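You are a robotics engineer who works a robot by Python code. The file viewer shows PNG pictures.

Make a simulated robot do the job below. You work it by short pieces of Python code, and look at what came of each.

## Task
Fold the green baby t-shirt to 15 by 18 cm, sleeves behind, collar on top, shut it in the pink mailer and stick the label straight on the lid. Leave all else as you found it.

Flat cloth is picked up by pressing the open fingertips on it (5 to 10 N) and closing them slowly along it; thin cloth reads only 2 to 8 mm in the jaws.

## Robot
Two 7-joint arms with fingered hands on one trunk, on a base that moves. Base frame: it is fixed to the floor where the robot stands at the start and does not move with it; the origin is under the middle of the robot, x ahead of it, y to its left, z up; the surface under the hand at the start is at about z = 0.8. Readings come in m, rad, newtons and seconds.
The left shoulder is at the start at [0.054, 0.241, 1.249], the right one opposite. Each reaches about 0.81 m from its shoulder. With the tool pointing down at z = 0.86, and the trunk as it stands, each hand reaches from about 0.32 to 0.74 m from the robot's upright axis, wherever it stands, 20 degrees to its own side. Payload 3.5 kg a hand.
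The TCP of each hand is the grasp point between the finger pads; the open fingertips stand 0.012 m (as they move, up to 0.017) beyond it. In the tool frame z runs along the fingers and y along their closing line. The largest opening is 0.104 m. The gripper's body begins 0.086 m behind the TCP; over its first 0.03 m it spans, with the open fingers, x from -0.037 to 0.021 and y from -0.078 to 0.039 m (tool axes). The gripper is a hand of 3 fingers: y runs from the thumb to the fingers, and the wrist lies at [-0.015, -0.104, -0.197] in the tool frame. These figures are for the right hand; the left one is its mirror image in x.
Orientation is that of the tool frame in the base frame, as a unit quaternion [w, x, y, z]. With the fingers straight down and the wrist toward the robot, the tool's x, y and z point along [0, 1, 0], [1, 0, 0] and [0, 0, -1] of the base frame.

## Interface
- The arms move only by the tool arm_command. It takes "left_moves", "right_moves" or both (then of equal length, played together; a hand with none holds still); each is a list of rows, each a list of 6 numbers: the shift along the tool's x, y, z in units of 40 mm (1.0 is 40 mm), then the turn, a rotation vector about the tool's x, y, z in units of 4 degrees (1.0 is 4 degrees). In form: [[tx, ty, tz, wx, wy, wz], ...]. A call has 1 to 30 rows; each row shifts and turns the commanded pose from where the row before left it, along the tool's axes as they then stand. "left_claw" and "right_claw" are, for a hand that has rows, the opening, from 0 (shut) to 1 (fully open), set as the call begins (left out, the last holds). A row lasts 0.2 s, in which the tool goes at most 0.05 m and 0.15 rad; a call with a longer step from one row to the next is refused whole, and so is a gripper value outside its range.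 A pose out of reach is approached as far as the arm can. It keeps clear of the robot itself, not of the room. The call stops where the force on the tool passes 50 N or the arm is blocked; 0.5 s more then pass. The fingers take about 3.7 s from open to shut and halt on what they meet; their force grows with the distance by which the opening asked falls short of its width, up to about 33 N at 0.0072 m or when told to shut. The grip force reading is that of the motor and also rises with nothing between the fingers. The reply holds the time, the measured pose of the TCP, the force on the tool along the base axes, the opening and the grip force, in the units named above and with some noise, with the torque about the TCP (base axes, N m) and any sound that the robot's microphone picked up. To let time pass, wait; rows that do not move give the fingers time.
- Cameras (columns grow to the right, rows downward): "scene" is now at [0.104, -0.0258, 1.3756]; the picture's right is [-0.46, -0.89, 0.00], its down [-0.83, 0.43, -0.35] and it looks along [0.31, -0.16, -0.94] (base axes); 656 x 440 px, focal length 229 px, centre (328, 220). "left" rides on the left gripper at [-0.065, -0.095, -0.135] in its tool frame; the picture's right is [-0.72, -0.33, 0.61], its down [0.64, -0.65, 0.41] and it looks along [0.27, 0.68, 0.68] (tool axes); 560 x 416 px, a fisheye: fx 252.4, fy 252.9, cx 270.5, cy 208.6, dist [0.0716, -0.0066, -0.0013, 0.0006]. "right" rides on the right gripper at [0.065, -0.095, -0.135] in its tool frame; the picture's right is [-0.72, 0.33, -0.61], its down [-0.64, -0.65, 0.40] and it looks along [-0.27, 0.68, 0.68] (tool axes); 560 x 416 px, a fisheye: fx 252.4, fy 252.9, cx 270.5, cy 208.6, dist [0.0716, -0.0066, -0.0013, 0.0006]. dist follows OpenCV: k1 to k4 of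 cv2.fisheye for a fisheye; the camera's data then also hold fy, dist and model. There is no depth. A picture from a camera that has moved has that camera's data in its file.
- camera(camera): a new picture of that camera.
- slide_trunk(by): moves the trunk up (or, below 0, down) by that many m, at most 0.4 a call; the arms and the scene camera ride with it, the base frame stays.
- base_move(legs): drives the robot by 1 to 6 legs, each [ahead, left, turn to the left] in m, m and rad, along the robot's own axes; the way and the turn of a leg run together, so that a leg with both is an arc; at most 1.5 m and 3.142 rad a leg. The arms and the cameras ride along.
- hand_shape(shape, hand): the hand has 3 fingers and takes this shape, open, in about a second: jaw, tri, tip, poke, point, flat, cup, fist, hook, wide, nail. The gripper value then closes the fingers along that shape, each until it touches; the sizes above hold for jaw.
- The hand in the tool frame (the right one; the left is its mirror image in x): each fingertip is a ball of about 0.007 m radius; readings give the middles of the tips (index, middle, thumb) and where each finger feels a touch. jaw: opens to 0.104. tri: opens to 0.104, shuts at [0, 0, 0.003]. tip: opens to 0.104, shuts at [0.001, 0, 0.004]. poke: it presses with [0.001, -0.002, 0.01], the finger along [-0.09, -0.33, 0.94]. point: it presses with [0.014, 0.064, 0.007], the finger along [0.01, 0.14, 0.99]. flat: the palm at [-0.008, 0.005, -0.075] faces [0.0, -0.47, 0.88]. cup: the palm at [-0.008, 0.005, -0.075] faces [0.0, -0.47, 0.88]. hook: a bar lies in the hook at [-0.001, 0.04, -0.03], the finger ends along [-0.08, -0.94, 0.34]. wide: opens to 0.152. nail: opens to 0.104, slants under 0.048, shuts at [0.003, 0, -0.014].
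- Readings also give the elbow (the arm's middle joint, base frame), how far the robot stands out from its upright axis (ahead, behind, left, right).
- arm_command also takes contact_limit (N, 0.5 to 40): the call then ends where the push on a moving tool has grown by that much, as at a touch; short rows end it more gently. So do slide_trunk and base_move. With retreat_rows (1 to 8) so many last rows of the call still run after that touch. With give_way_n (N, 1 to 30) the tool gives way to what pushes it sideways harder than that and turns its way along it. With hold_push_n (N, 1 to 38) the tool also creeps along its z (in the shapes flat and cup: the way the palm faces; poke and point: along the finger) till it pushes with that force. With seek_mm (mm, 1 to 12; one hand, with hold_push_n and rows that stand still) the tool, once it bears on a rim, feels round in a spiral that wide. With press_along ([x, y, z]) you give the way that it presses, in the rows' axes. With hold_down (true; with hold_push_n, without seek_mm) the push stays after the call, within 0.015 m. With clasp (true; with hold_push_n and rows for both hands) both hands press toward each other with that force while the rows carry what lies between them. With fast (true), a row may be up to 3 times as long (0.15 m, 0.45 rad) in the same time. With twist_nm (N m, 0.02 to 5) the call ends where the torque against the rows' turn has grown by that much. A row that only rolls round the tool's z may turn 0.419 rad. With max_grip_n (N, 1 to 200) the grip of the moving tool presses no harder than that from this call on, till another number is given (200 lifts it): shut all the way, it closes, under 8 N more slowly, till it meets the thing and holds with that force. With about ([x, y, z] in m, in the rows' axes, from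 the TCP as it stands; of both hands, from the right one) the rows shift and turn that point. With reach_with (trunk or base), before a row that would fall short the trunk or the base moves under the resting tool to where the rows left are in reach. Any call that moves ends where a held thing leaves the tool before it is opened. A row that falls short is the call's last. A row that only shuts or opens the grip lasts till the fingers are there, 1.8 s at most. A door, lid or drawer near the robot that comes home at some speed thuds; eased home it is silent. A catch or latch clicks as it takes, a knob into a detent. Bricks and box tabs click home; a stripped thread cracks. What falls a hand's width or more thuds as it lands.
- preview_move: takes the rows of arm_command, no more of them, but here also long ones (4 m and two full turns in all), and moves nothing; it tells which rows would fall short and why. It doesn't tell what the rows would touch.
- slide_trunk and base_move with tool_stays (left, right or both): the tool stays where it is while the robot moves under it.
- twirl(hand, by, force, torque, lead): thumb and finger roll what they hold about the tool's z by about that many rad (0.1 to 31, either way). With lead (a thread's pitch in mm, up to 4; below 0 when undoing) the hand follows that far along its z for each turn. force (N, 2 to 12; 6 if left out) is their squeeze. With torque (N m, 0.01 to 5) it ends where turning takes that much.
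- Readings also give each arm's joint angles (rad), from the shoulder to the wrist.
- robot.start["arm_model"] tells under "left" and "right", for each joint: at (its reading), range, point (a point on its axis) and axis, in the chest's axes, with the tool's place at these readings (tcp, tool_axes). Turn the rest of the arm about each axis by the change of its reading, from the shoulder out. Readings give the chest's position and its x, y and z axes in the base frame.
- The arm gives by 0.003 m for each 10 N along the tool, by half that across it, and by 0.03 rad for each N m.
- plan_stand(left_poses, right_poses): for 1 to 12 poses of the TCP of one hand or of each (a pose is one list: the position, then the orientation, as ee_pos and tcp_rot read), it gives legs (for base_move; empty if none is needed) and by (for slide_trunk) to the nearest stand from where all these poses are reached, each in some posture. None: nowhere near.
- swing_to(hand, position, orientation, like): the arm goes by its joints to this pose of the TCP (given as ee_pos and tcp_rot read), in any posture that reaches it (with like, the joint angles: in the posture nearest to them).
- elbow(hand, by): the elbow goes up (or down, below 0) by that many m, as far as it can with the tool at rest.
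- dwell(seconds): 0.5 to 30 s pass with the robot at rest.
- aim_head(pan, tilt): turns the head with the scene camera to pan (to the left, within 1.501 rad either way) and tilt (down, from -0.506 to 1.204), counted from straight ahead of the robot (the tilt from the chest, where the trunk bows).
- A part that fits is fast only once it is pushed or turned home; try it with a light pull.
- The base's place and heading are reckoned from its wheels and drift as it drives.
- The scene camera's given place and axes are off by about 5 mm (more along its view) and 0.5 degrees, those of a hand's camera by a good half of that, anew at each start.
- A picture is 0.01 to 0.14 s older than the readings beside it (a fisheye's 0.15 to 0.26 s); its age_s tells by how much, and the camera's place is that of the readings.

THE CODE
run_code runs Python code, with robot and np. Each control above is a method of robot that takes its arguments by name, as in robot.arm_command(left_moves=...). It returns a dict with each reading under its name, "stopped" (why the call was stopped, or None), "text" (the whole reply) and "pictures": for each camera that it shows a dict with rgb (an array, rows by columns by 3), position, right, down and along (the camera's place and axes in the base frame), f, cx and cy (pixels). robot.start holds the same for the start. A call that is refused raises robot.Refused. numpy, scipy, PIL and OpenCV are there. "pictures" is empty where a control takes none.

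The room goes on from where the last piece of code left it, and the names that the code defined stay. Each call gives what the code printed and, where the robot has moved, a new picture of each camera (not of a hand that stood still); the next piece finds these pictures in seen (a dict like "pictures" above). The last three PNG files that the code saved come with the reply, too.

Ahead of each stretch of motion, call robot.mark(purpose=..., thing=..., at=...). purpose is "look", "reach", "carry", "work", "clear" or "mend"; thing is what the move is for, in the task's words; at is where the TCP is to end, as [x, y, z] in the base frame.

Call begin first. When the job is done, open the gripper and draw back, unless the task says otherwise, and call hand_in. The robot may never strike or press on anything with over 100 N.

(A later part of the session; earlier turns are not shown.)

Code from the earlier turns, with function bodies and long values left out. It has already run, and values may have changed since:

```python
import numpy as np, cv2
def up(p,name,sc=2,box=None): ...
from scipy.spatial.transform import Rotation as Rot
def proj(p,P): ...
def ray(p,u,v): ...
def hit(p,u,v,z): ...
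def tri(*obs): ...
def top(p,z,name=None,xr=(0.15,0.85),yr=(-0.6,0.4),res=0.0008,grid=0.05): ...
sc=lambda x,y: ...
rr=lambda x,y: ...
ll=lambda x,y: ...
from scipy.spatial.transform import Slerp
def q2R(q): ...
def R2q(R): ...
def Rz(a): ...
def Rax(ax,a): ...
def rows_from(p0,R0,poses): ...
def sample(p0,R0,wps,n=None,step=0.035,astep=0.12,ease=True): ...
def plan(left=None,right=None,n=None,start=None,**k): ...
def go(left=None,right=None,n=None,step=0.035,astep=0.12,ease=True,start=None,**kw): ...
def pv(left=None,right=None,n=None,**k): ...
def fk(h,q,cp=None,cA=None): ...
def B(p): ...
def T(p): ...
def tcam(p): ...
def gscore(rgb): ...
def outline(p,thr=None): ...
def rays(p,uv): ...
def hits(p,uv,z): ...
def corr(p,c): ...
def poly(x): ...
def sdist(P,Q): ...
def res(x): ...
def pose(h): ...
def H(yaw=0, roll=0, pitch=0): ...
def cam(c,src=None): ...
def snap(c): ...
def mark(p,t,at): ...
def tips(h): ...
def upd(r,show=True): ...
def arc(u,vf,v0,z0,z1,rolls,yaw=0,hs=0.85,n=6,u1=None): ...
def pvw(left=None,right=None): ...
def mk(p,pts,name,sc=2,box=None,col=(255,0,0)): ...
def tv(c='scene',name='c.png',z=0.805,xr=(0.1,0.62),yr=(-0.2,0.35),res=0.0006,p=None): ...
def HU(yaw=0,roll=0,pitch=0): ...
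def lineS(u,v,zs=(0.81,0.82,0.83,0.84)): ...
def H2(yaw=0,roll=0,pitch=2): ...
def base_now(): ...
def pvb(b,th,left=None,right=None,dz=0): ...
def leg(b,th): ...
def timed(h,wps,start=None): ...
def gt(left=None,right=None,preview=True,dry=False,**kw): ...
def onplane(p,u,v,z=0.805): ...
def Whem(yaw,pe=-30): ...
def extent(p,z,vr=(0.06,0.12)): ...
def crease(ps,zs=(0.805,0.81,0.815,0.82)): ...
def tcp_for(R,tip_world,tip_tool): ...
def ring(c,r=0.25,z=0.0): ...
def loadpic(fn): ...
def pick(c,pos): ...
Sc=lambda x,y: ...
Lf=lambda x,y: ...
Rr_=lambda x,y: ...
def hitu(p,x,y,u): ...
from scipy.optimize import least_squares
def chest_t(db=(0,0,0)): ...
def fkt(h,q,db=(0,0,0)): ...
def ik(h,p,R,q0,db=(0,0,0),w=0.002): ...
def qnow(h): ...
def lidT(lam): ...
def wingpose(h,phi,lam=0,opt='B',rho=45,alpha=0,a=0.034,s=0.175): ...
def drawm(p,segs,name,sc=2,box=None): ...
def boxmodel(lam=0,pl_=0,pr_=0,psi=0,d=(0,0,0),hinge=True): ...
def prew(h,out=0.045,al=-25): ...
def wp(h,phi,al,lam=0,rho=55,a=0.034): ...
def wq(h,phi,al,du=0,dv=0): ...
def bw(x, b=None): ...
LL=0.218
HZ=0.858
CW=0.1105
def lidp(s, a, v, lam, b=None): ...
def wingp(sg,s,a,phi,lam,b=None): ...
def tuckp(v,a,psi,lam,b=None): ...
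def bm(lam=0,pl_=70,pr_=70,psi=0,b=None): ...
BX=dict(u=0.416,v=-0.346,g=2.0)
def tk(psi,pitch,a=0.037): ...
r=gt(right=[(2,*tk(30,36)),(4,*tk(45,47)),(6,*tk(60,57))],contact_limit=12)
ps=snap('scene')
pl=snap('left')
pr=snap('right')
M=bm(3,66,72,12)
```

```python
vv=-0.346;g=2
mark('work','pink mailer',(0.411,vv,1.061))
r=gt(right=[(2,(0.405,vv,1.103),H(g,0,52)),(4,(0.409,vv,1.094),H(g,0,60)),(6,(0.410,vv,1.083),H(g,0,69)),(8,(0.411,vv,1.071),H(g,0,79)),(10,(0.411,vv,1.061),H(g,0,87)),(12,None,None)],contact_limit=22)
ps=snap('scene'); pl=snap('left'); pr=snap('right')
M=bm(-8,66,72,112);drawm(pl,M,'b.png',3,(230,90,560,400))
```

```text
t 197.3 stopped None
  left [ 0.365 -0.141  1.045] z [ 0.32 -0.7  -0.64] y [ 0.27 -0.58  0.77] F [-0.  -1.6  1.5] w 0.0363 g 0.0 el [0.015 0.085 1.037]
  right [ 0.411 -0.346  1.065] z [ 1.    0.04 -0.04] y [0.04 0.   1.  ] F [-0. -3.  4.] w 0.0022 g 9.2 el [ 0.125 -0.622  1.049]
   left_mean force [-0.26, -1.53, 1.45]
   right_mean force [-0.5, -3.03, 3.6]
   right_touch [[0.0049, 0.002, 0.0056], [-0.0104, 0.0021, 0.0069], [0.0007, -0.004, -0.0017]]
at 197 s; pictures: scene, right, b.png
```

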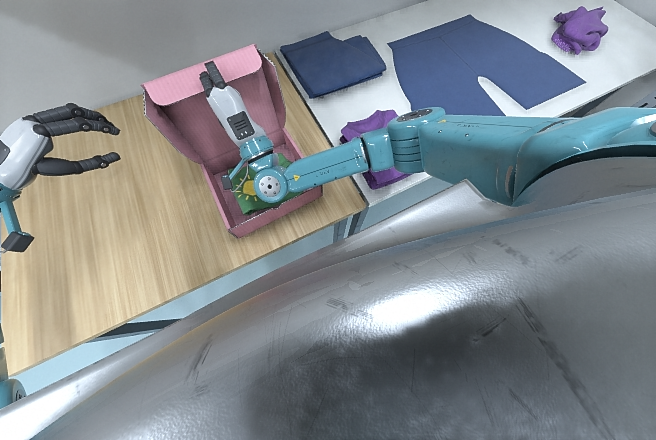

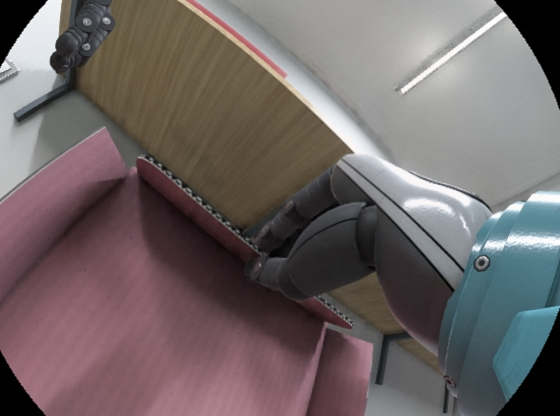

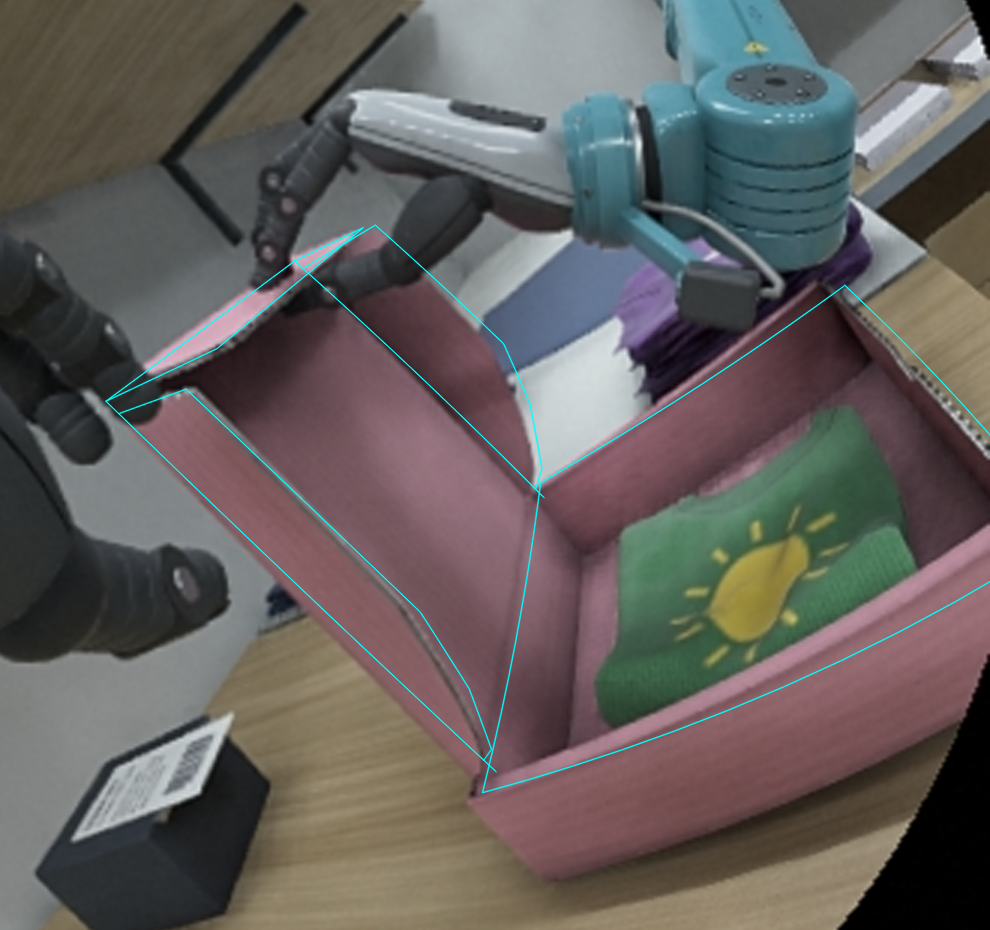

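```python
mark('clear','pink mailer',(0.388,vv,1.093))
r=gt(right=[(3,(0.402,vv,1.076),H(g,0,80)),(7,(0.390,vv,1.091),H(g,0,68))])
r=gt(right=[(4,(0.388,vv,1.094),H(g,0,66))],right_claw=0.27)
ps=snap('scene'); pl=snap('left'); pr=snap('right')
M=bm(0,66,72,60);drawm(pl,M,'b.png',3,(230,90,560,400));drawm(ps,M,'a.png',5,(110,10,340,250))
```

```text
t 199.1 stopped None
  left [ 0.366 -0.141  1.045] z [ 0.32 -0.7  -0.64] y [ 0.27 -0.58  0.77] F [ 0.4 -1.8  1.6] w 0.0363 g 0.1 el [0.015 0.085 1.037]
  right [ 0.391 -0.346  1.087] z [ 0.92  0.03 -0.38] y [0.38 0.02 0.93] F [ 0.3 -3.  -2.8] w 0.0034 g 10.1 el [ 0.127 -0.646  1.058]
   right_touch [[0.0072, 0.0003, 0.0038], [-0.0116, 0.0005, 0.0022], [0.0006, -0.0032, 0.0018]]
t 200.4 stopped None
  left [ 0.366 -0.141  1.045] z [ 0.32 -0.7  -0.64] y [ 0.27 -0.58  0.77] F [-0.4 -1.4  1.5] w 0.0363 g 0.1 el [0.015 0.085 1.037]
  right [ 0.388 -0.346  1.094] z [ 0.91  0.03 -0.4 ] y [0.4  0.02 0.91] F [ 0.3 -2.9 -4.1] w 0.0274 g 0.0 el [ 0.129 -0.646  1.059]
at 200 s; pictures: scene, right, b.png, a.png
```

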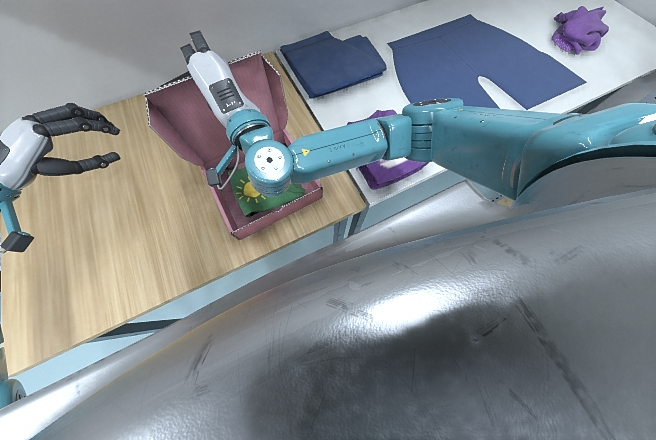

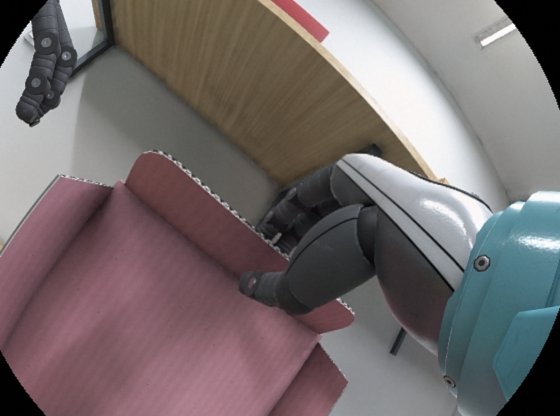

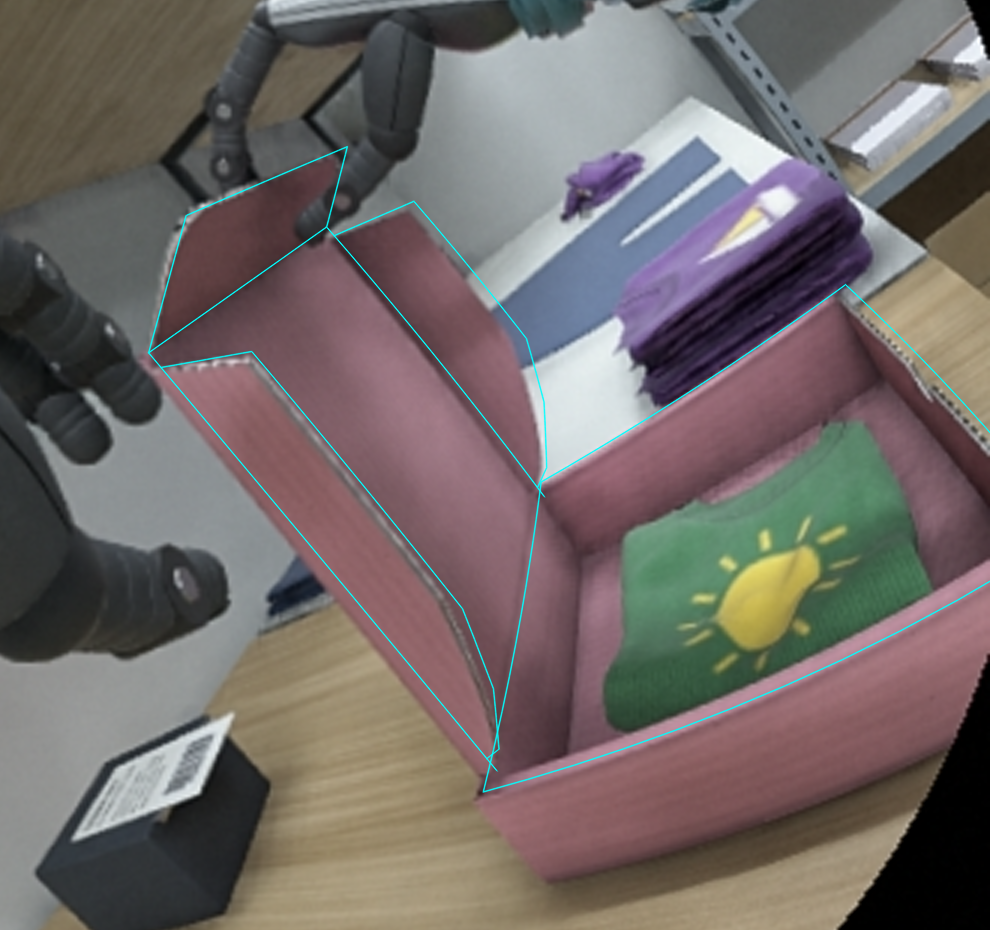

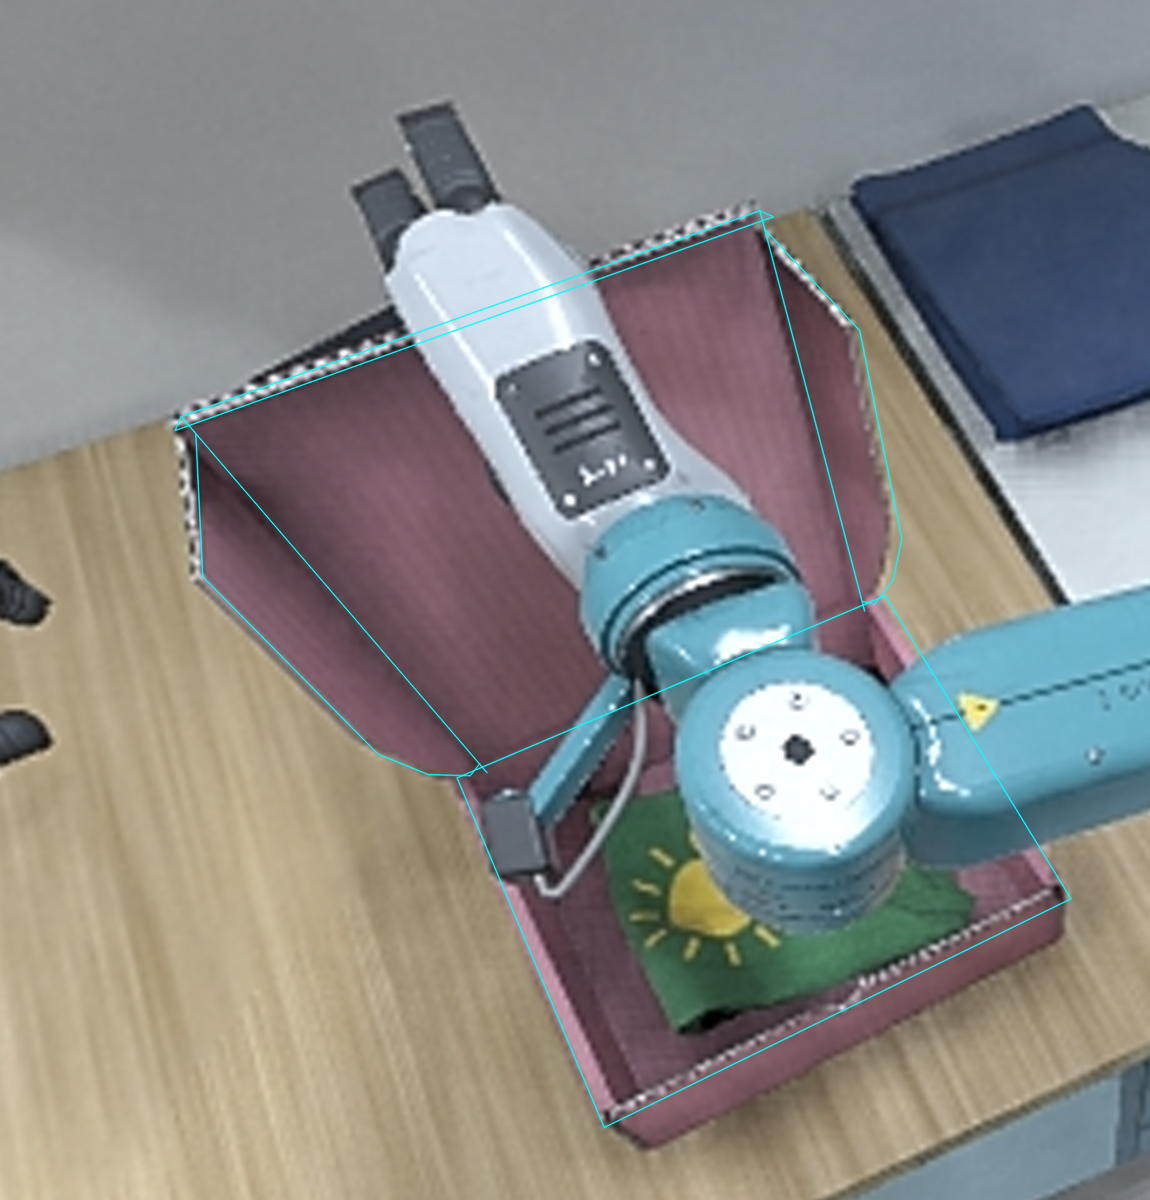

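```python
BX=dict(u=0.420,v=-0.345,g=2.0)
HL=H(-63,0,50);HR=H(67,0,50)
IDX={'left':np.array([-0.006,0.007,0.004]),'right':np.array([0.006,0.007,0.004])}
def wpush(h,phi,lam,s=0.183,a=0.029,gap=0.0):
    sg=1 if h=='left' else -1
    c=wingp(sg,s,a,phi,lam); c2=wingp(sg,s,a,phi-1,lam); n=(c2-c)/np.linalg.norm(c2-c)
    R=HL if h=='left' else HR
    return c+n*(0.0085+gap)-R@IDX[h],R
mark('reach','pink mailer',wpush('right',72,0,gap=0.02)[0])
pR,RR=pose('right')
sl=Slerp([0,1],Rot.from_matrix([RR,HR]))
r=gt(right=[(3,pR+[-0.042,-0.004,0.02],RR)])
Rw=[(4,(0.315,-0.44,1.105),sl(0.42).as_matrix()),(8,(0.335,-0.52,1.06),sl(0.85).as_matrix()),(11,*wpush('right',72,0,gap=0.02))]
L=[(11,*wpush('left',66,0,gap=0.02))]
r=gt(left=L,right=Rw,left_claw=0,right_claw=0,max_grip_n=10)
ps=snap('scene'); pl=snap('left'); pr=snap('right')
M=bm(0,66,72,58);drawm(ps,M,'a.png',5,(110,10,340,250));drawm(pl,M,'b.png',2);drawm(pr,M,'c.png',2)
print(tips('left'),tips('right'))
```

```text
t 201.5 stopped None
  left [ 0.366 -0.141  1.045] z [ 0.32 -0.7  -0.64] y [ 0.27 -0.58  0.77] F [ 0.1 -1.6  1.3] w 0.0363 g 0.0 el [0.015 0.085 1.037]
  right [ 0.346 -0.351  1.114] z [ 0.91  0.03 -0.41] y [0.41 0.02 0.91] F [ 0.2 -3.  -3.9] w 0.0295 g 0.1 el [ 0.123 -0.651  1.056]
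t 204.8 stopped None
  left [ 0.402 -0.188  1.038] z [ 0.35 -0.69 -0.64] y [ 0.29 -0.57  0.77] F [ 0.2 -1.5  1.2] w 0.0 g 3.0 el [0.045 0.054 1.031]
  right [ 0.408 -0.5    1.037] z [ 0.3   0.71 -0.64] y [0.25 0.59 0.77] F [-1.1 -1.3  0.5] w 0.0 g 3.2 el [ 0.066 -0.776  1.088]
[[ 0.398 -0.194  1.038]
 [ 0.413 -0.186  1.038]
 [ 0.402 -0.186  1.032]] [[ 0.403 -0.493  1.037]
 [ 0.419 -0.501  1.037]
 [ 0.407 -0.503  1.03 ]]
at 205 s; pictures: scene, right, left, a.png, b.png, c.png
```

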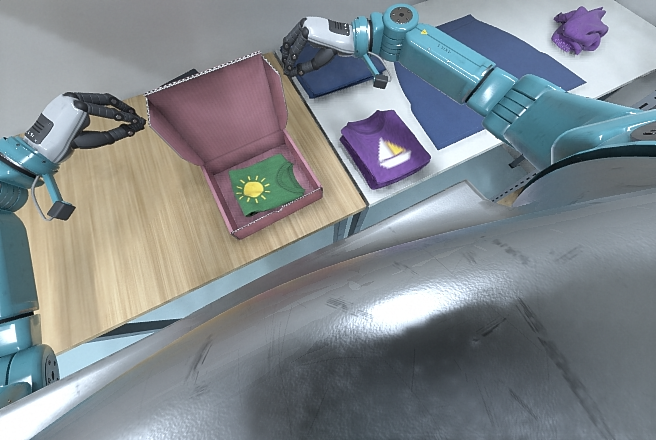

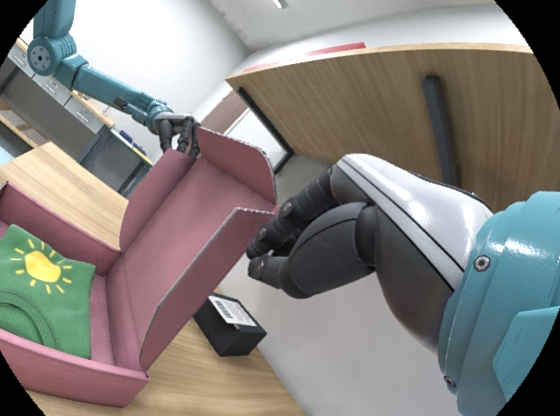

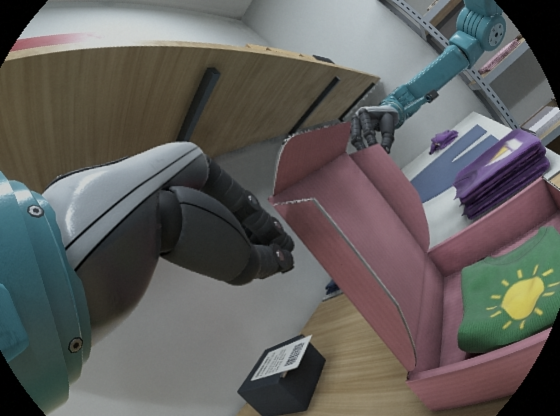

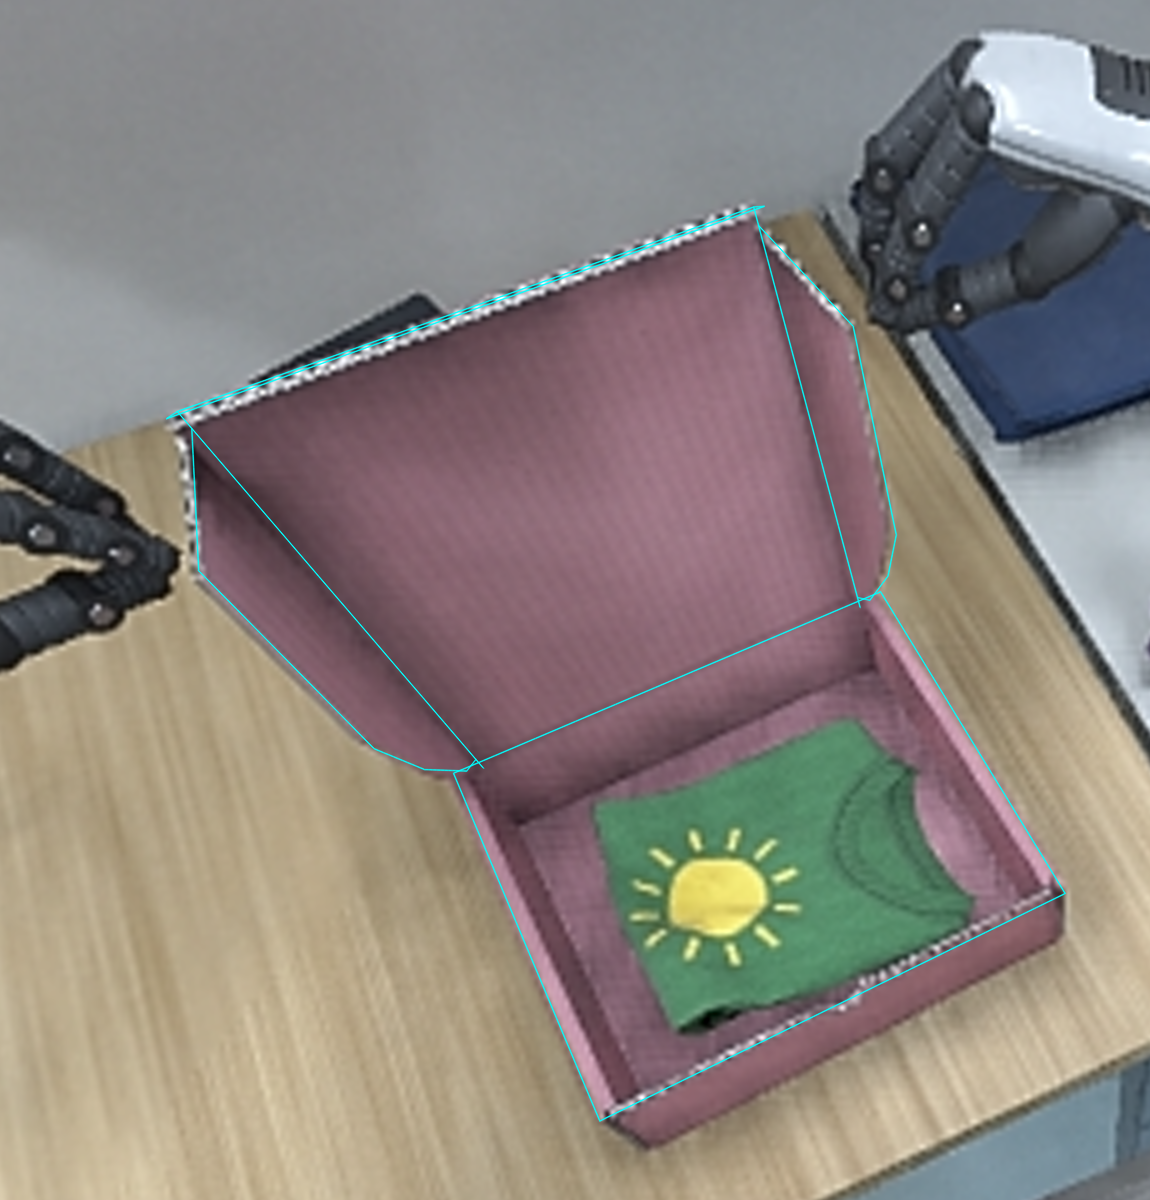

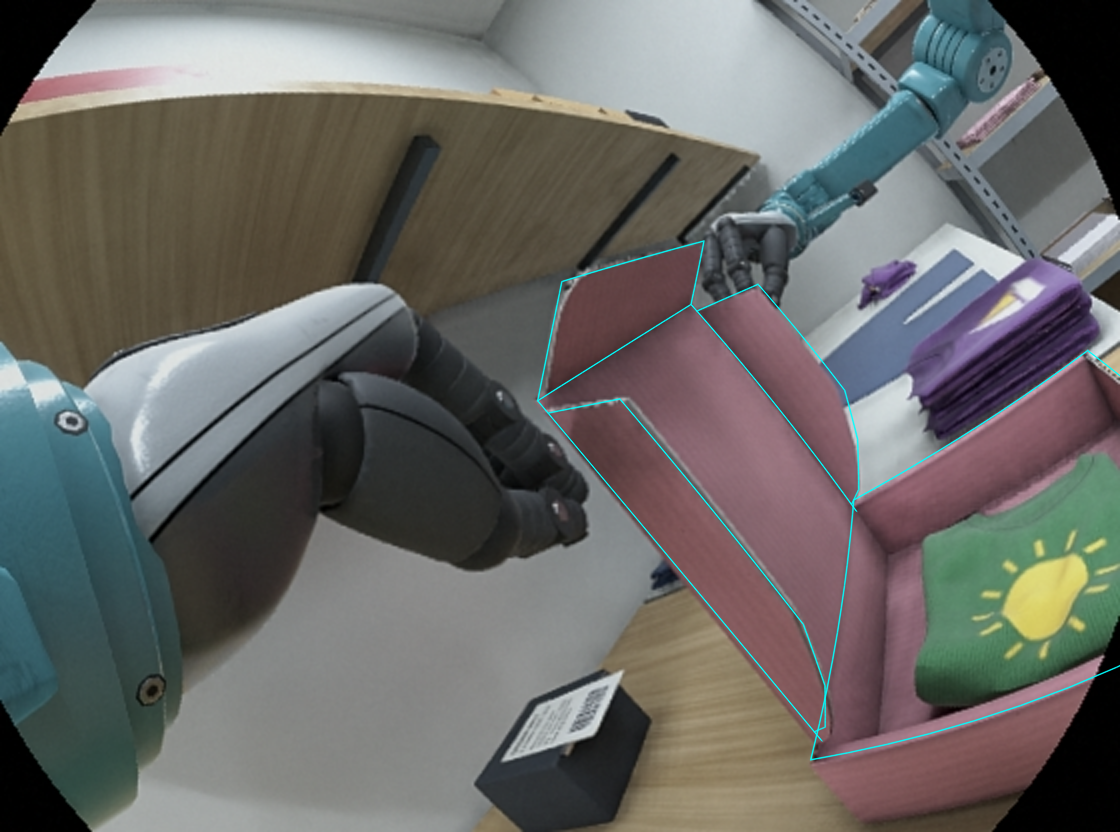

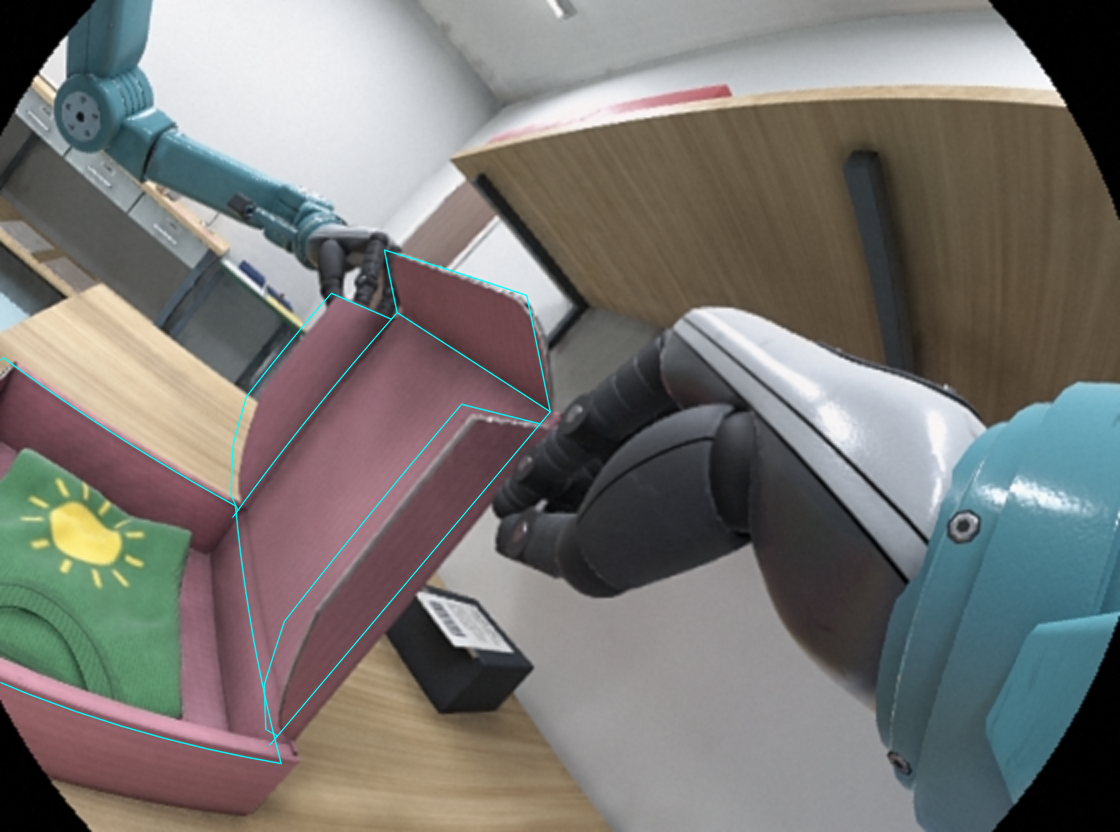

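```python
S8=dict(scene=ps,left=pl,right=pr)
BX=dict(u=0.421,v=-0.3445,g=2.5)
mark('work','pink mailer',wpush('right',103,70)[0])
seq=[(3,72,0),(5,88,0),(7,101,2),(9,104,9),(11,104,18),(13,104,27),(15,104,34)]
r=gt(left=[(k,*wpush('left',f,l)) for k,f,l in seq],right=[(k,*wpush('right',f,l)) for k,f,l in seq])
ps=snap('scene'); pl=snap('left'); pr=snap('right')
M=bm(34,100,100,58);drawm(ps,M,'a.png',5,(110,40,340,250));drawm(pl,M,'b.png',2);drawm(pr,M,'c.png',2)
```

```text
t 209.2 stopped None
  left [ 0.291 -0.229  0.99 ] z [ 0.35 -0.68 -0.64] y [ 0.29 -0.57  0.77] F [-0.1 -1.7  1.4] w 0.0 g 2.7 el [-0.056  0.068  1.001]
  right [ 0.301 -0.471  0.99 ] z [ 0.3   0.7  -0.65] y [0.26 0.59 0.76] F [-0.5 -1.4  0.1] w 0.0 g 3.2 el [-0.016 -0.808  1.07 ]
at 209 s; pictures: scene, right, left, a.png, b.png, c.png
```

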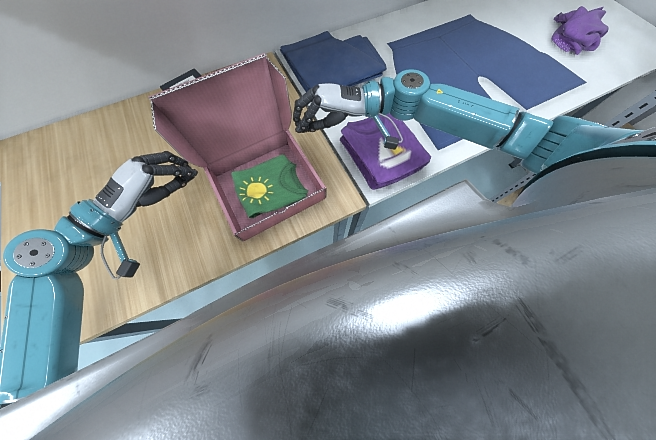

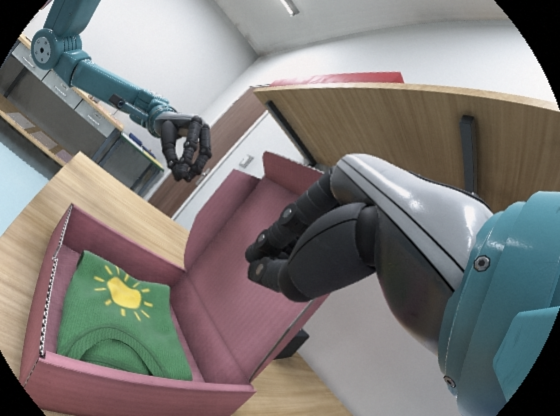

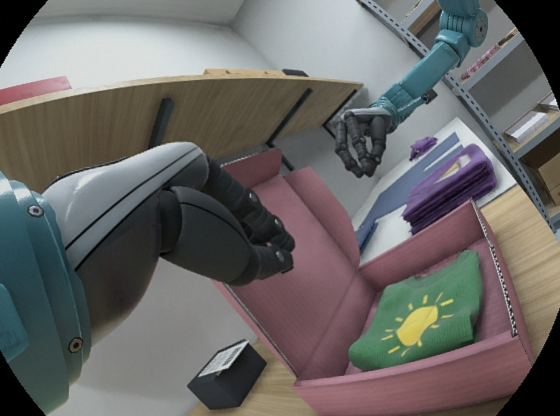

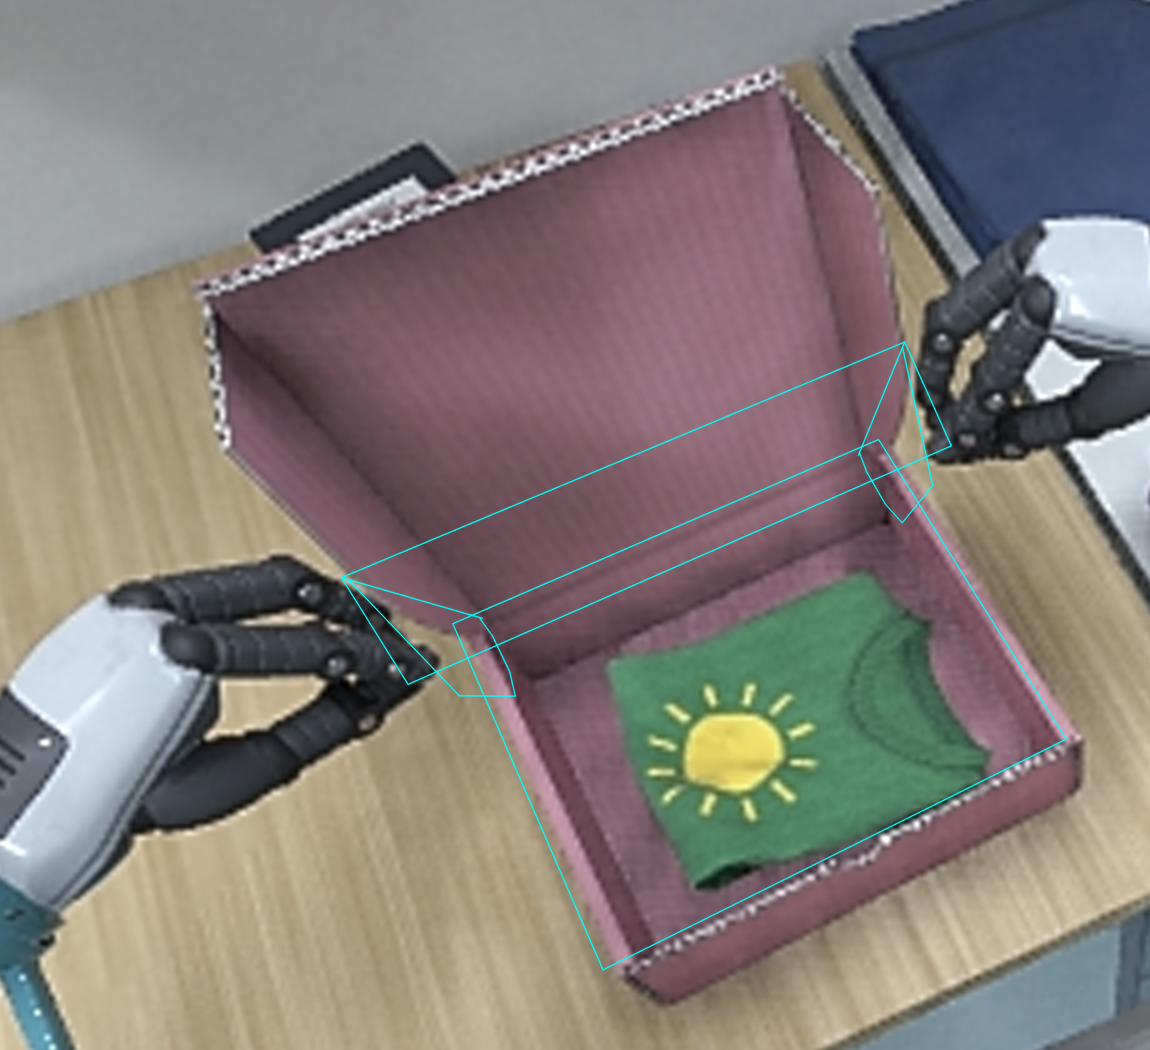

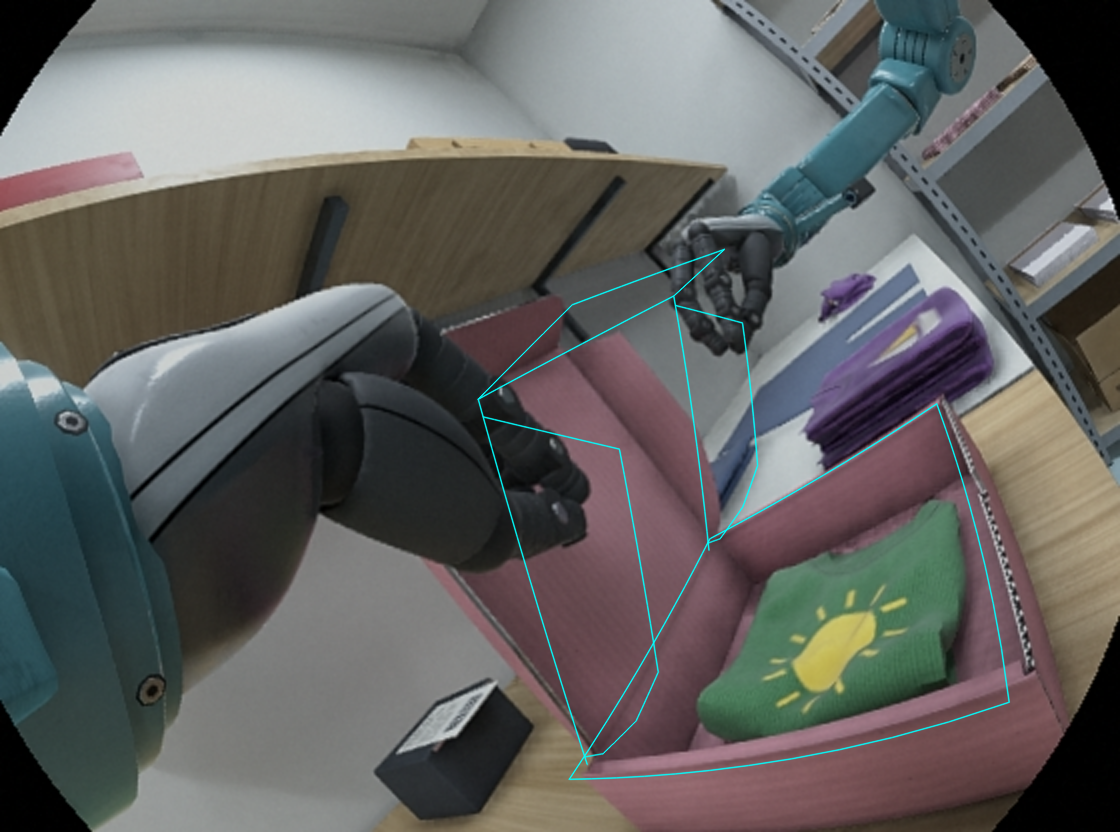

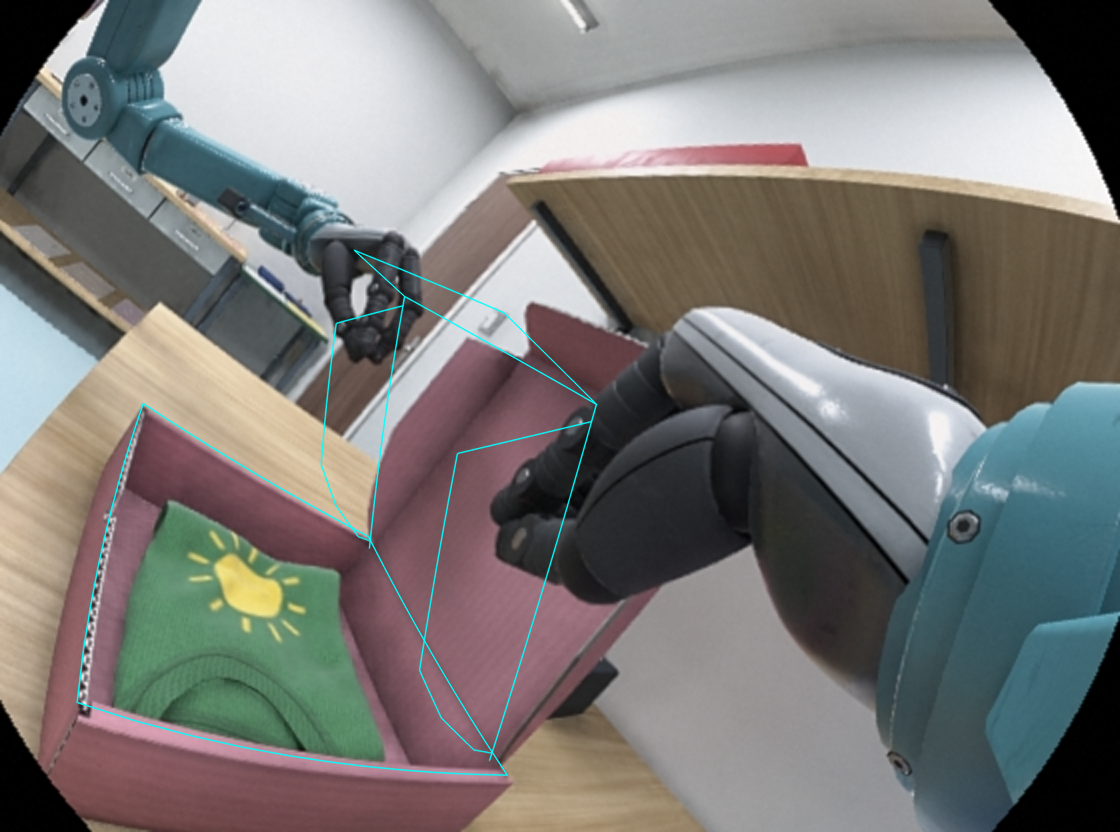

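```python
S9=dict(scene=ps,left=pl,right=pr)
up(ps,'a.png',10,(280,70,370,150)); up(pl,'b.png',10,(325,90,415,190))
BX=dict(u=0.414,v=-0.349,g=4.5)
M=bm(2,68,72,58);drawm(ps,M,'c.png',5,(110,40,340,250))
```

```text
at 209 s; pictures: a.png, b.png, c.png
```

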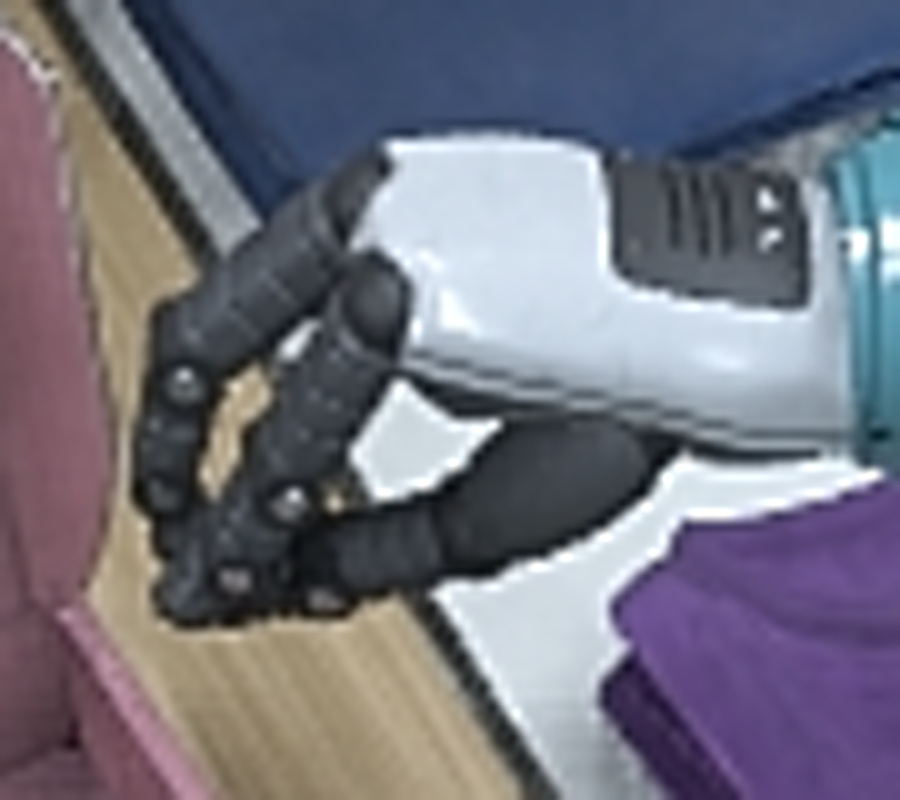

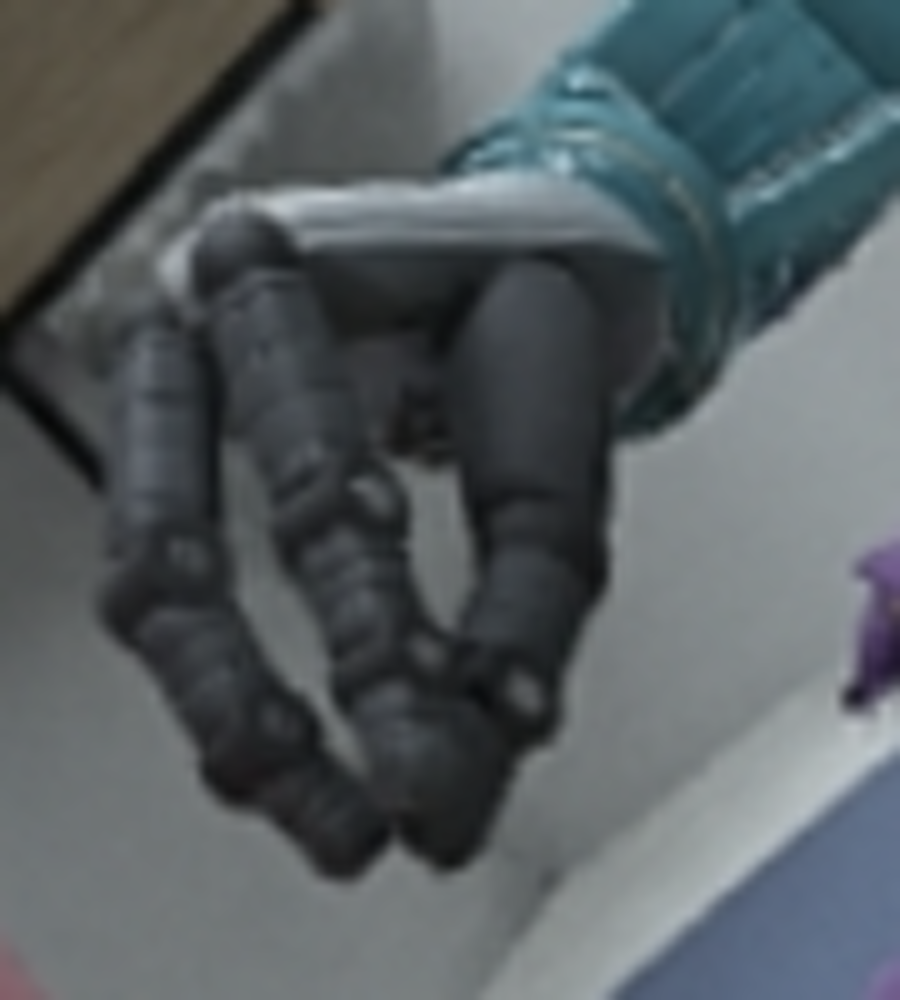

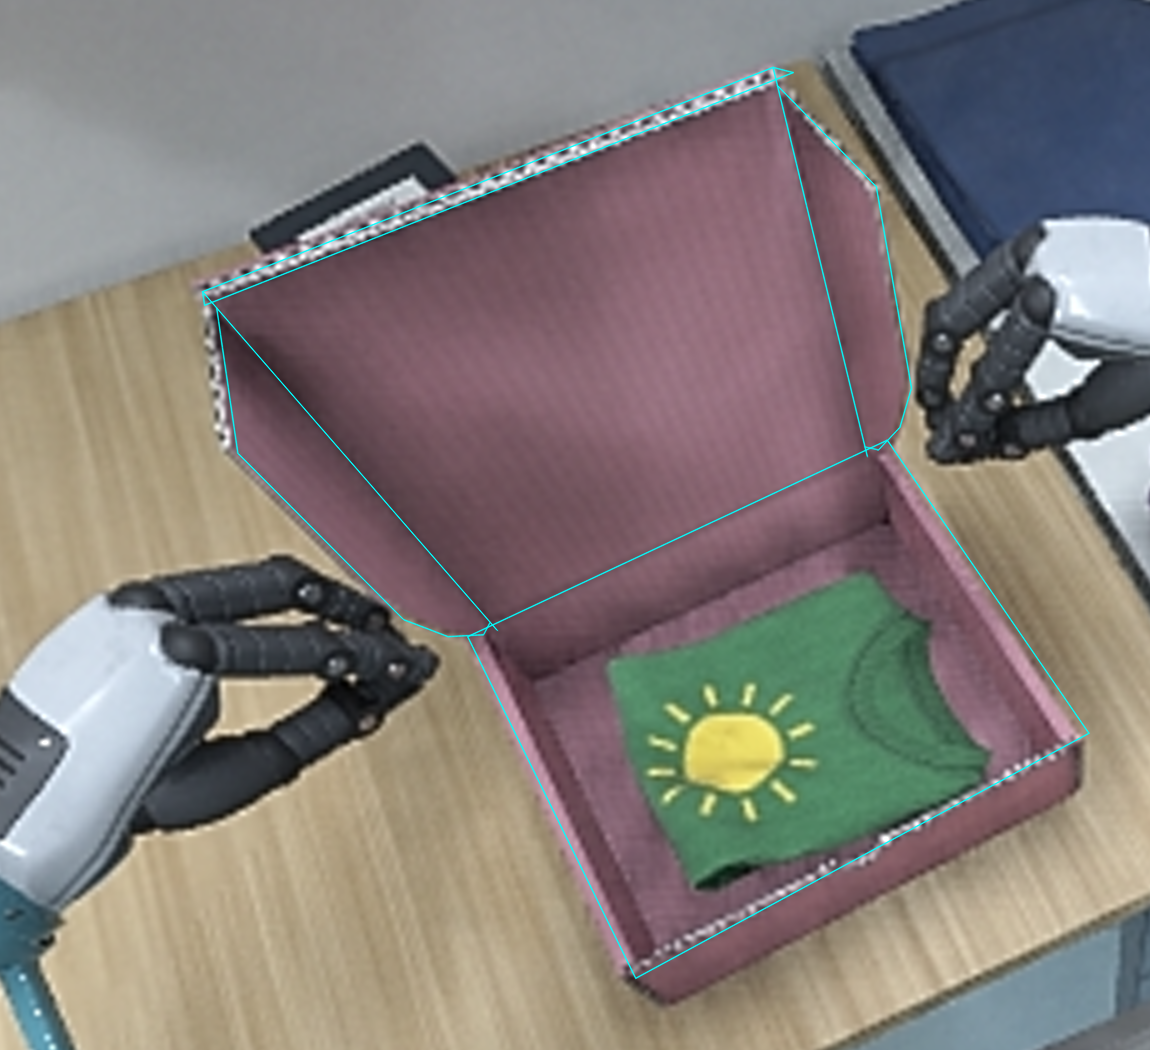

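```python
pR,RR=pose('right')
f1=lambda x,y:(280+(x+.5)/10-.5,70+(y+.5)/10-.5); f2=lambda x,y:(325+(x+.5)/10-.5,90+(y+.5)/10-.5)
for nm,a,b in(('mid PIP',(180,360),(160,590)),('mid DIP',(160,485),(255,750)),('idx PIP',(265,480),(335,505)),('idx DIP',(220,570),(385,665)),('idx MCP',(372,295),(245,260)),('mid MCP',(355,185),(160,340)),('th IP',(325,570),(500,670)),('th MCP',(440,545),(540,540))):
    P,e=tri((ps,*f1(*a)),(pl,*f2(*b))); print(nm,P,e,'tool',RR.T@(P-pR))
print(tips('right'))
def fitbox(obs,x0=None,free=('u','v','g','lam'),lam=0,verbose=True):
    # obs: (pic,x,y,fn) with fn(b,lam)->point
    st=dict(BX,lam=lam)
    def res(x):
        b=dict(st,**dict(zip(free,x)))
        return np.concatenate([proj(p,fn(b,b['lam']))-np.array([px,py]) for p,px,py,fn in obs])
    o=least_squares(res,[st[k] for k in free],x_scale=[0.01 if k in 'uv' else 1 for k in free])
    if verbose: print(dict(zip(free,o.x.round(4))),o.fun.round(1))
    return dict(st,**dict(zip(free,o.x)))
rim=lambda x,y,z=.862:(lambda b,l:bw((x,y,z),b))
f3=lambda x,y:(110+(x+.5)/5-.5,40+(y+.5)/5-.5)
obs=[(ps,*f3(622,972),rim(-.218,.1245)),(ps,*f3(1083,740),rim(-.218,-.1245)),(ps,*f3(668,1003),rim(-.218,.1245,.8)),(ps,*f3(1080,790),rim(-.218,-.1245,.8)),
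 (pl,1035/2,668/2,rim(-.218,.1245)),(pl,944/2,398/2,rim(-.218,-.1245)),(pl,586/2,768/2,rim(.001,.1245)),
 (pr,143/2,406/2,rim(-.218,.1245)),(pr,80/2,716/2,rim(-.218,-.1245)),(pr,513/2,782/2,rim(.001,-.1245)),
 (ps,*f3(200,288),lambda b,l:lidp(LL,0,CW,l,b)),(ps,*f3(775,70),lambda b,l:lidp(LL,0,-CW,l,b))]
fitbox(obs)
for a,b in(((ps,*f3(622,972)),(pl,1035/2,668/2)),((ps,*f3(1083,740)),(pr,80/2,716/2)),((ps,*f3(1083,740)),(pl,944/2,398/2)),((ps,*f3(622,972)),(pr,143/2,406/2))): print(tri(a,b))
```

```text
mid PIP [ 0.307 -0.476  1.035] [0.1, 0.1] tool [-0.007  0.033 -0.031]
mid DIP [ 0.308 -0.468  1.007] [0.4, 0.5] tool [-0.005  0.017 -0.007]
idx PIP [ 0.279 -0.481  1.027] [0.3, 0.3] tool [ 0.016  0.016 -0.038]
idx DIP [ 0.285 -0.47   1.004] [0.4, 0.5] tool [ 0.015  0.007 -0.014]
idx MCP [ 0.271 -0.503  1.066] [1.0, 1.1] tool [ 0.015  0.031 -0.081]
mid MCP [ 0.293 -0.511  1.069] [1.3, 1.4] tool [-0.008  0.034 -0.082]
th IP [ 0.282 -0.493  0.993] [0.7, 1.0] tool [ 0.009 -0.016 -0.024]
th MCP [ 0.269 -0.514  1.004] [0.4, 0.5] tool [ 0.013 -0.024 -0.049]
[[ 0.298 -0.465  0.988]
 [ 0.313 -0.473  0.988]
 [ 0.3   -0.475  0.981]]
{'u': 0.417, 'v': -0.3485, 'g': 3.7857, 'lam': 2.7775} [ 0.7  0.2 -0.2 -1.3  0.6  0.9  0.5 -0.6 -4.4  1.6 -4.1 -0.3 -3.3  2.4 -5.4 -2.2 -5.1  3.5 -2.4 -1.4 -0.   0.3 -0.4 -0.1]
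(array([ 0.19 , -0.238,  0.864]), [0.7, 2.8])
(array([ 0.207, -0.485,  0.863]), [1.3, 5.3])
(array([ 0.204, -0.486,  0.859]), [0.5, 0.9])
(array([ 0.196, -0.236,  0.861]), [1.4, 2.3])
at 209 s; pictures: none, as the robot has not moved
```

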